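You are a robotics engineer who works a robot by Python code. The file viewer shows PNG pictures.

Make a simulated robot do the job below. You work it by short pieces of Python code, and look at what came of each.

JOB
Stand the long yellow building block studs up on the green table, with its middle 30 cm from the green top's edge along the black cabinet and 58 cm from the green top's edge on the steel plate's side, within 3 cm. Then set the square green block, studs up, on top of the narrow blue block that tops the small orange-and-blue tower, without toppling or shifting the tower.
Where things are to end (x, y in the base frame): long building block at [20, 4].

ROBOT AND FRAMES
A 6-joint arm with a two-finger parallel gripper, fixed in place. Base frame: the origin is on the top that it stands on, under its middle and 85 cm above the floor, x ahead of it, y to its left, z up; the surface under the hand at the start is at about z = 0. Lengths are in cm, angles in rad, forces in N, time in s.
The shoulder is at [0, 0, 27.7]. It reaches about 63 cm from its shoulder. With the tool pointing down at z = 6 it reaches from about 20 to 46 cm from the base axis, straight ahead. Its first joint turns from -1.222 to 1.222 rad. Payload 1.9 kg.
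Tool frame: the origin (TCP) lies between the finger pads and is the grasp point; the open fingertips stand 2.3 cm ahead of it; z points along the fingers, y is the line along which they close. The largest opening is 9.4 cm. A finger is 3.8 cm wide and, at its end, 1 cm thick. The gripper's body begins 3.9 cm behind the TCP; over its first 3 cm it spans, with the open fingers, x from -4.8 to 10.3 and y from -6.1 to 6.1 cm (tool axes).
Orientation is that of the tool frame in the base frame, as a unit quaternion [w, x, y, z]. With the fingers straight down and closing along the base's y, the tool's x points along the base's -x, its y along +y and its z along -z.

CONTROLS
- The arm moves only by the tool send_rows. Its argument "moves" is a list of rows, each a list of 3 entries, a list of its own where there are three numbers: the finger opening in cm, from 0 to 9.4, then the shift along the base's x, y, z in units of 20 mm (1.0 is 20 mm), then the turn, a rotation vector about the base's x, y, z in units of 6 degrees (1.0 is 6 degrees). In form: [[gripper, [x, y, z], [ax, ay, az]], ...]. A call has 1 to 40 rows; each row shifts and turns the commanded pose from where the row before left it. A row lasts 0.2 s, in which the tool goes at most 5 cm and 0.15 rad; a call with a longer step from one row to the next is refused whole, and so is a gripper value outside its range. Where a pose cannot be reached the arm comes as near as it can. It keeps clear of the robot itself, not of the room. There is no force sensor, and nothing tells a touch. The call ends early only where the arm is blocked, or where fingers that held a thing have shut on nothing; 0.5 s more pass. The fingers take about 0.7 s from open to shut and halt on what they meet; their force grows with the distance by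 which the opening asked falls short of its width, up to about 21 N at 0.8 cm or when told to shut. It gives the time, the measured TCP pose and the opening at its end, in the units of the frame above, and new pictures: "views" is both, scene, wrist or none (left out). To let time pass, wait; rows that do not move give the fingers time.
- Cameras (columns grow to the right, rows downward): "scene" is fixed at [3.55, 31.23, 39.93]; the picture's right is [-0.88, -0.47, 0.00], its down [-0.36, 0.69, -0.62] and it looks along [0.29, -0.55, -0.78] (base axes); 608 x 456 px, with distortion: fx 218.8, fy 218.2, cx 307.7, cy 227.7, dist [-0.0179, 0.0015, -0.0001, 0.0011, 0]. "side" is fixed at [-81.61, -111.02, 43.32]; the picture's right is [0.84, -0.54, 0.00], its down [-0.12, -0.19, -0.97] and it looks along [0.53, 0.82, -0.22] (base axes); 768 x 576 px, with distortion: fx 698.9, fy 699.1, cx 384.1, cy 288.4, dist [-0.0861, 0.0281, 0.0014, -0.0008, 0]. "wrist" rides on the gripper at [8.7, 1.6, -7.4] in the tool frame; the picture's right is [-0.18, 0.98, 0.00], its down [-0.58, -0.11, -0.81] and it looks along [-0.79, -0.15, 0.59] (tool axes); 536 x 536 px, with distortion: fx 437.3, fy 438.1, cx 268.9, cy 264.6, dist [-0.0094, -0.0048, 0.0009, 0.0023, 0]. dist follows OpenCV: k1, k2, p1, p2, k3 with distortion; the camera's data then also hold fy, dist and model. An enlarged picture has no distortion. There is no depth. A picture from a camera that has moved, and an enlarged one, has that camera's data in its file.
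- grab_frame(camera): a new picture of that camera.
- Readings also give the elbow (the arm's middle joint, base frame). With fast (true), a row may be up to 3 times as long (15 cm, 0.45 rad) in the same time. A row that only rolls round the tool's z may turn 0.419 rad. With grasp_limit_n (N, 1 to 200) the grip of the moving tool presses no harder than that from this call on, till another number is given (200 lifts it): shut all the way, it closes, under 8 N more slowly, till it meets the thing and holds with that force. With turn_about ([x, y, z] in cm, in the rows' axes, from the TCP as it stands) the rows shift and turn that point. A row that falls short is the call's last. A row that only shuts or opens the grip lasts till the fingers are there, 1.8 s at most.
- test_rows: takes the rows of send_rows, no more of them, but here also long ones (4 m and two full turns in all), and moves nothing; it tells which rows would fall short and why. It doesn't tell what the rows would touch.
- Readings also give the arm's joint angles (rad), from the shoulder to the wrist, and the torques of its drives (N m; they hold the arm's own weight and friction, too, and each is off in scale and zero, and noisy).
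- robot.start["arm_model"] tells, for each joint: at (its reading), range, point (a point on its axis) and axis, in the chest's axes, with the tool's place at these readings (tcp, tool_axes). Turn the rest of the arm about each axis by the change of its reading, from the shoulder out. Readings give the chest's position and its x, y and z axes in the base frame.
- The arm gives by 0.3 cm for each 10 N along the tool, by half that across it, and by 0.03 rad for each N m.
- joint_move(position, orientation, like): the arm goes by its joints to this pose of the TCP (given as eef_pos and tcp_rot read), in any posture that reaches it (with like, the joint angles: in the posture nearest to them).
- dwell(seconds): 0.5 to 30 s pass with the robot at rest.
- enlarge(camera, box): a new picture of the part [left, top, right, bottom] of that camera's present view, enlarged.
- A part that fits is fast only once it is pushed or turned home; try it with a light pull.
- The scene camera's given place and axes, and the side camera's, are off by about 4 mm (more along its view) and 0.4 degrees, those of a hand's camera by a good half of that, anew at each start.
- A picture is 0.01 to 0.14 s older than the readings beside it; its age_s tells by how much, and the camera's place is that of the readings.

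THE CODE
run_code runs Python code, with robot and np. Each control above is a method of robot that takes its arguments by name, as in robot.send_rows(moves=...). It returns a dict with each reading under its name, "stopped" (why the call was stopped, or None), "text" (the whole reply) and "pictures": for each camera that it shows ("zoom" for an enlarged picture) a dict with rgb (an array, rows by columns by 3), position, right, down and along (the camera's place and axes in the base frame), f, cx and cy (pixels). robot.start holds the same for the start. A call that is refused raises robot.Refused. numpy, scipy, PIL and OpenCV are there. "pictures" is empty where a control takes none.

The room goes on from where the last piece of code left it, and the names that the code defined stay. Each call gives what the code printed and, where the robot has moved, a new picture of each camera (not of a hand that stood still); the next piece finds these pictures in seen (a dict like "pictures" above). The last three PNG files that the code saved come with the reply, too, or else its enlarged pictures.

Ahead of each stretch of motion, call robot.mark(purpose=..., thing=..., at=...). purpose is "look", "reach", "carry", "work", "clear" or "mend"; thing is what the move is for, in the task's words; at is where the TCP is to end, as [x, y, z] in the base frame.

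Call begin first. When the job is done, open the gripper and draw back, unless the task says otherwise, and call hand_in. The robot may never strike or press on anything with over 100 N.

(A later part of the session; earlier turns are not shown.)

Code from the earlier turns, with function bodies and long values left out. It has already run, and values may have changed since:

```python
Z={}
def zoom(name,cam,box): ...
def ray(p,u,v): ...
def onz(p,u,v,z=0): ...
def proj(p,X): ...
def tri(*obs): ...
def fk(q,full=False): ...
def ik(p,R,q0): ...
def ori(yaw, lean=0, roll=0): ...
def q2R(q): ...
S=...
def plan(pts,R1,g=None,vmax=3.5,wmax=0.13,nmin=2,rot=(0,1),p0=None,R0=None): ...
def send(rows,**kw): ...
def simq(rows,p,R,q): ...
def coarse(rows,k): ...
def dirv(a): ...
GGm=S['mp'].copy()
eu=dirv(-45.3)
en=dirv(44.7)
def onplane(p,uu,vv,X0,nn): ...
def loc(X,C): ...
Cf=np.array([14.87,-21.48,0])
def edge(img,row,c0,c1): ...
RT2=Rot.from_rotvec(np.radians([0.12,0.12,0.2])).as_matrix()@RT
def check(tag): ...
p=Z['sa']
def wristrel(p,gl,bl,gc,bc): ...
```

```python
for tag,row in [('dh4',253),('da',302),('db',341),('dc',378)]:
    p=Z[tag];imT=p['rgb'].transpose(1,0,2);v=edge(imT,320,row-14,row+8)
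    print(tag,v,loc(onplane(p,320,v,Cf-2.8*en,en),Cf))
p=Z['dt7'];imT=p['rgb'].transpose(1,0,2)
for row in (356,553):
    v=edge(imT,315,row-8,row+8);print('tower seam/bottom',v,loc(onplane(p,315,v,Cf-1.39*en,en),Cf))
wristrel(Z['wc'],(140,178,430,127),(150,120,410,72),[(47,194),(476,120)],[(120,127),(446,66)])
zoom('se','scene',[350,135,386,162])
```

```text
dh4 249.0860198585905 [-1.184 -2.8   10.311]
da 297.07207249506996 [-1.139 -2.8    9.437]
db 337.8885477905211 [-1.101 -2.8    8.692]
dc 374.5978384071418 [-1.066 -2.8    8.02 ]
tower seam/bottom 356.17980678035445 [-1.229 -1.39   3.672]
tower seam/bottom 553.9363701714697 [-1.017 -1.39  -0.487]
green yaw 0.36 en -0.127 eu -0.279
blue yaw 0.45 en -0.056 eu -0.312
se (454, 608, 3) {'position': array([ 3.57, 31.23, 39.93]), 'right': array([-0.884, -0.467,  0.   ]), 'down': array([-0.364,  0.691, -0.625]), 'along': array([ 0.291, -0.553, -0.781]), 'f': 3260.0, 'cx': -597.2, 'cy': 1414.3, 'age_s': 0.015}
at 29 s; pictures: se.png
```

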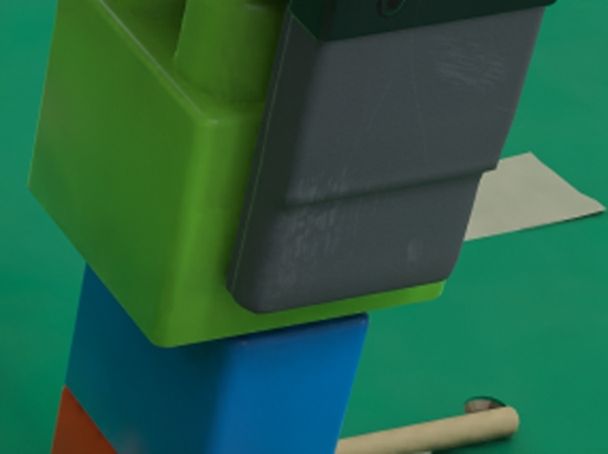

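```python
r=send([[0.0,[0,0,-0.05],[0,0,0]]])
robot.mark(purpose='clear',thing='square green block',at=(S['p']+[0,0,10]).tolist())
r=send([[8.6,[0,0,0],[0,0,0]]])
check('d')
```

```text
time: 29.1
eef_pos: [14.41, -21.63, 11.61]
tcp_rot: [0.0, 0.925, 0.381, 0.001]
grip_width: 5.49
joint angles: [0.983, 0.641, 0.0, 2.183, -0.087, 0.37, 1.278]
joint torques: [0.13, -5.33, 0.0, -1.05, 0.09, -0.13, 0.04]
elbow: [9.57, -14.3, 46.88]
joints allow a turn about the tool's z of: [1.745, -4.189]
chest position: [-0.09, 0.01, 27.61]
chest axes: [[1.0, 0.0, 0.0], [0.0, 1.0, 0.0], [0.0, 0.0, 1.0]]
cmd [ 14.399 -21.381  11.51 ] rot err deg [-0.076 -0.226 -0.127]
time: 29.9
eef_pos: [14.53, -21.57, 11.52]
tcp_rot: [-0.001, 0.925, 0.381, 0.001]
grip_width: 8.62
joint angles: [0.983, 0.646, 0.0, 2.183, -0.086, 0.365, 1.279]
joint torques: [0.18, -6.5, 0.08, -1.21, 0.02, 0.0, 0.0]
elbow: [9.98, -14.33, 46.84]
joints allow a turn about the tool's z of: [1.745, -4.189]
chest position: [-0.09, 0.01, 27.61]
chest axes: [[1.0, 0.0, 0.0], [0.0, 1.0, 0.0], [0.0, 0.0, 1.0]]
cmd [ 14.399 -21.381  11.51 ] rot err deg [ 0.03  -0.182 -0.127]
sd (454, 608, 3) {'position': array([ 3.57, 31.23, 39.93]), 'right': array([-0.884, -0.467,  0.   ]), 'down': array([-0.364,  0.691, -0.625]), 'along': array([ 0.291, -0.553, -0.781]), 'f': 1884.9, 'cx': -217.9, 'cy': 962.0, 'age_s': 0.029}
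dd (576, 768, 3) {'position': array([ -81.61, -111.02,   43.32]), 'right': array([ 0.839, -0.544,  0.   ]), 'down': array([-0.122, -0.188, -0.975]), 'along': array([ 0.53 ,  0.818, -0.225]), 'f': 7332.0, 'cx': -1410.2, 'cy': 18.1, 'age_s': 0.019}
wd (536, 536, 3) {'position': array([ 21.7 , -16.65,  18.96]), 'right': array([ 0.563, -0.827, -0.002]), 'down': array([-0.489, -0.335,  0.805]), 'along': array([-0.667, -0.452, -0.593]), 'f': 930.6, 'cx': 299.1, 'cy': 566.9, 'age_s': 0.025}
green 220.9 546.9 mid -0.001 w 5.59
green 220.5 547.7 mid -0.012 w 5.608
blue 214.3 535.9 mid -0.019 w 5.592
blue 209.1 530.6 mid -0.031 w 5.604
at 30 s; pictures: scene, wrist, side, sd.png, dd.png, wd.png
```

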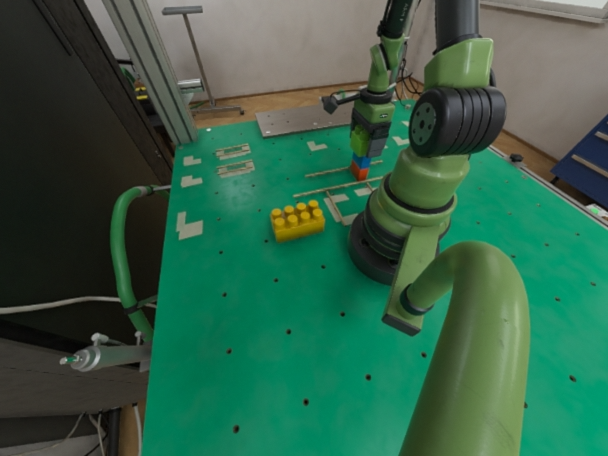

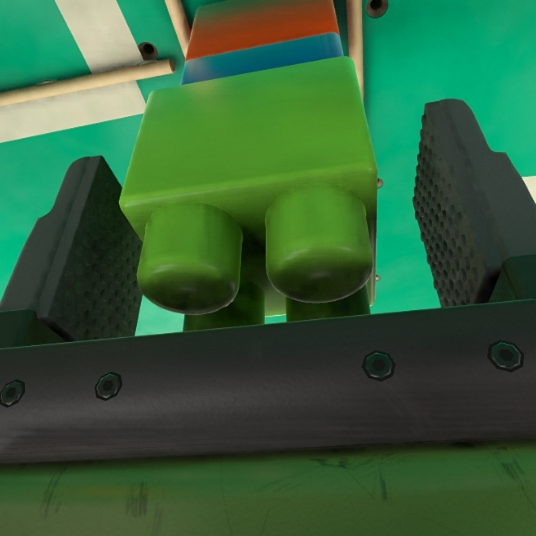

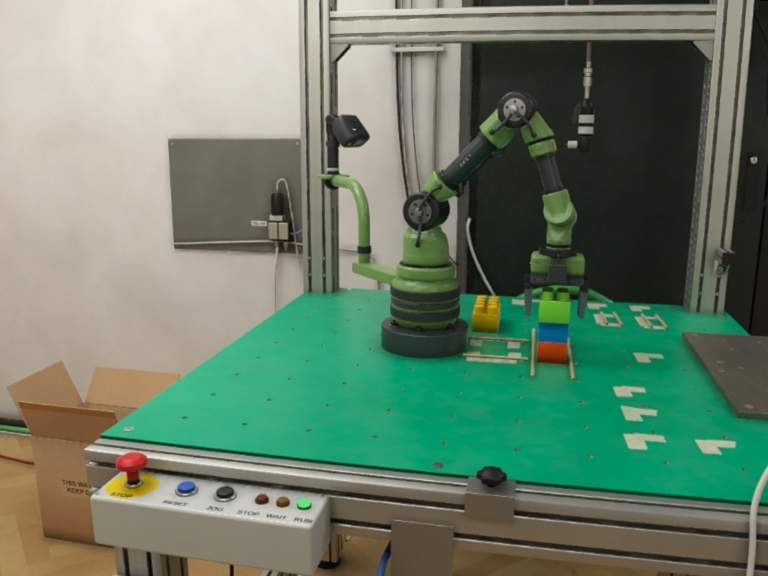

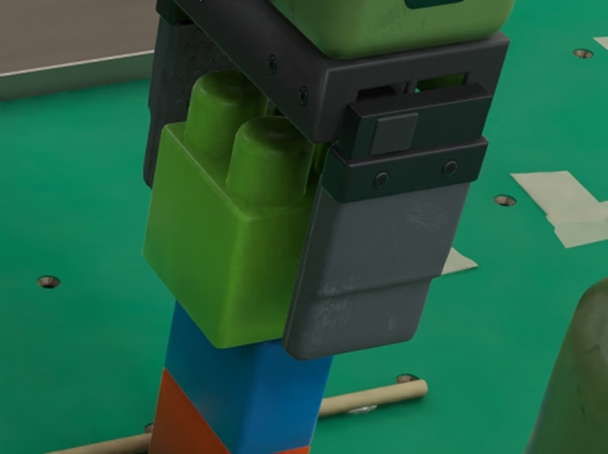

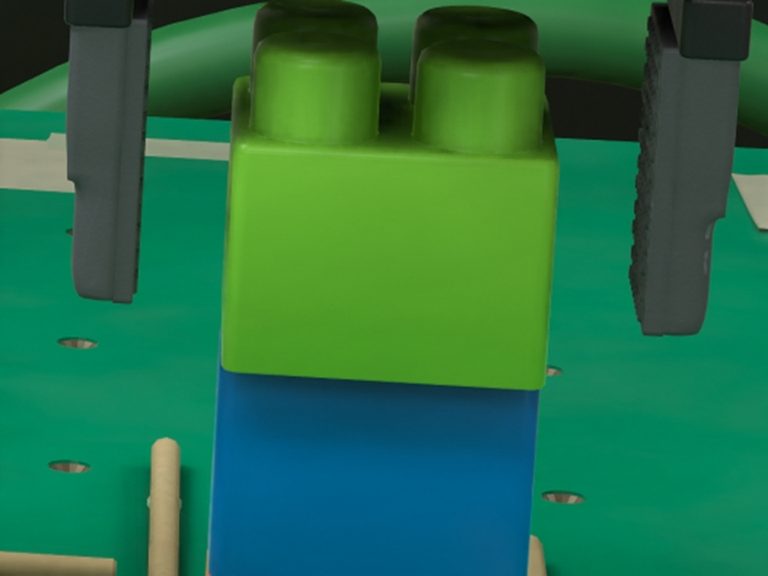

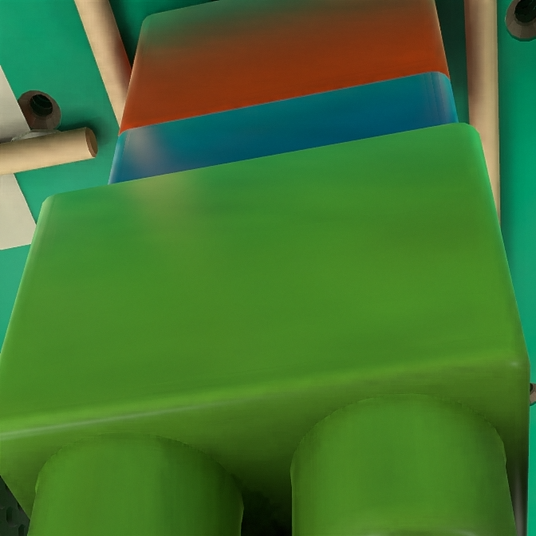

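```python
UP=S['p']+[0,0,12]
rows=plan([UP],S['R'],vmax=2.4)
t=robot.test_rows(moves=rows)['text'];print(t)
if 'every row' in t:
    robot.mark(purpose='clear',thing='square green block',at=UP.tolist())
    r=send(rows)
    zoom('sf','scene',[255,110,415,250])
    zoom('df','side',[455,265,605,377])
    p=zoom('dt9','side',[513,305,593,365])
    for im in (Z['dt7']['rgb'],p['rgb']):
        print('orange edges',edge(im,480,218,238),edge(im,480,505,525),edge(im.transpose(1,0,2),315,545,561))
```

```text
every row is in reach
time: 31.9
eef_pos: [14.36, -21.28, 23.48]
tcp_rot: [-0.001, 0.925, 0.381, 0.002]
grip_width: 8.62
joint angles: [0.983, 0.269, 0.0, 2.033, -0.258, 0.984, 1.114]
joint torques: [0.22, -5.55, 0.08, -2.58, -0.04, 0.1, -0.02]
elbow: [5.26, -7.46, 51.71]
joints allow a turn about the tool's z of: [1.745, -4.014]
chest position: [-0.09, 0.01, 27.61]
chest axes: [[1.0, 0.0, 0.0], [0.0, 1.0, 0.0], [0.0, 0.0, 1.0]]
cmd [ 14.399 -21.381  23.51 ] rot err deg [ 0.073 -0.288 -0.128]
sf (454, 608, 3) {'position': array([ 3.57, 31.23, 39.93]), 'right': array([-0.884, -0.467,  0.   ]), 'down': array([-0.364,  0.691, -0.625]), 'along': array([ 0.291, -0.553, -0.781]), 'f': 703.1, 'cx': 215.7, 'cy': 382.2, 'age_s': 0.04}
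df (576, 768, 3) {'position': array([ -81.61, -111.02,   43.32]), 'right': array([ 0.839, -0.544,  0.   ]), 'down': array([-0.122, -0.188, -0.975]), 'along': array([ 0.53 ,  0.818, -0.225]), 'f': 3525.4, 'cx': -358.0, 'cy': 122.2, 'age_s': 0.031}
dt9 (576, 768, 3) {'position': array([ -81.61, -111.02,   43.32]), 'right': array([ 0.839, -0.544,  0.   ]), 'down': array([-0.122, -0.188, -0.975]), 'along': array([ 0.53 ,  0.818, -0.225]), 'f': 6589.0, 'cx': -1219.3, 'cy': -153.9, 'age_s': 0.031}
orange edges 226.04649052410642 513.6873526758432 553.9363701714697
orange edges 225.36680996344592 513.1507886170521 553.2820480773237
at 32 s; pictures: scene, wrist, side, sf.png, df.png, dt9.png
```

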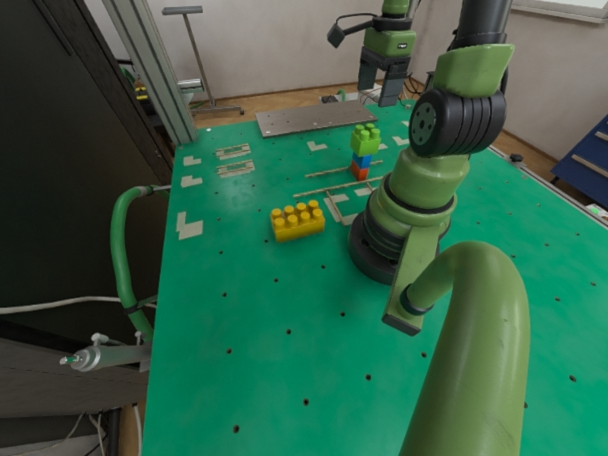

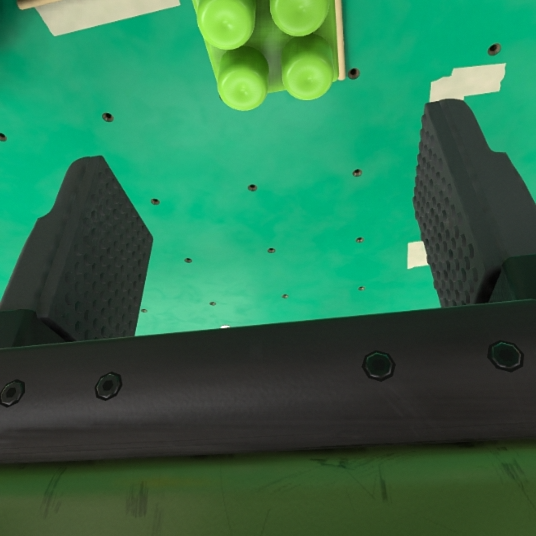

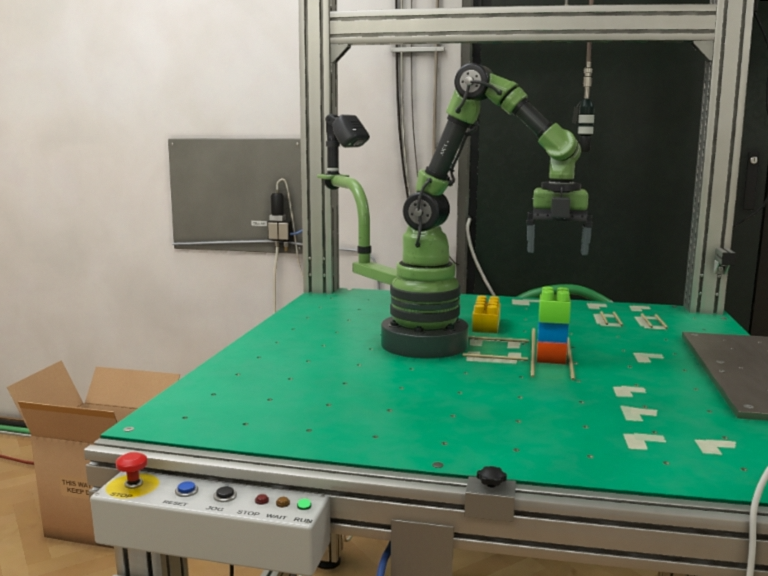

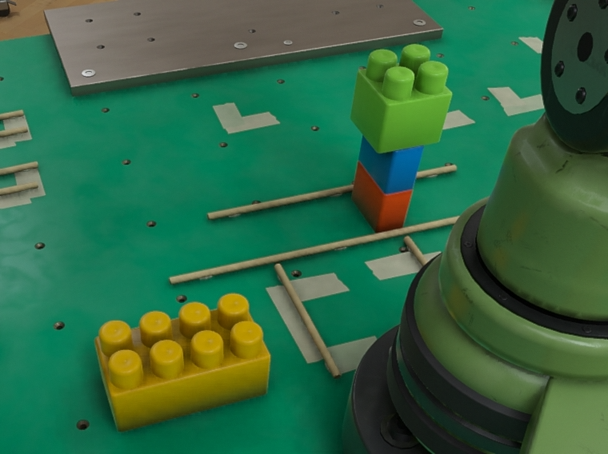

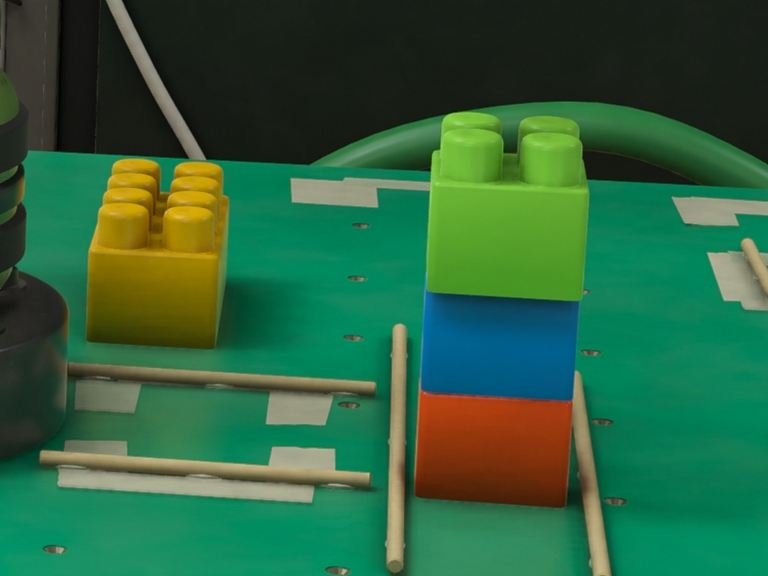

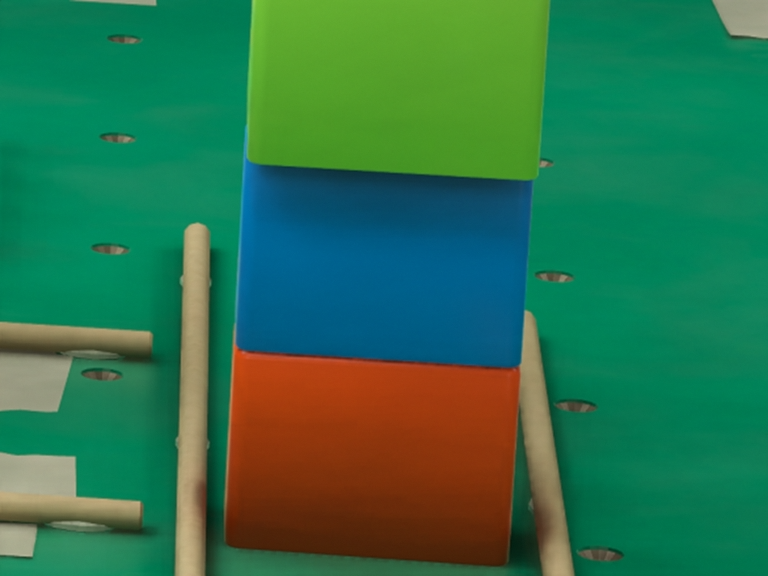

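Request:
hand_in()

```text
Handed in.
```

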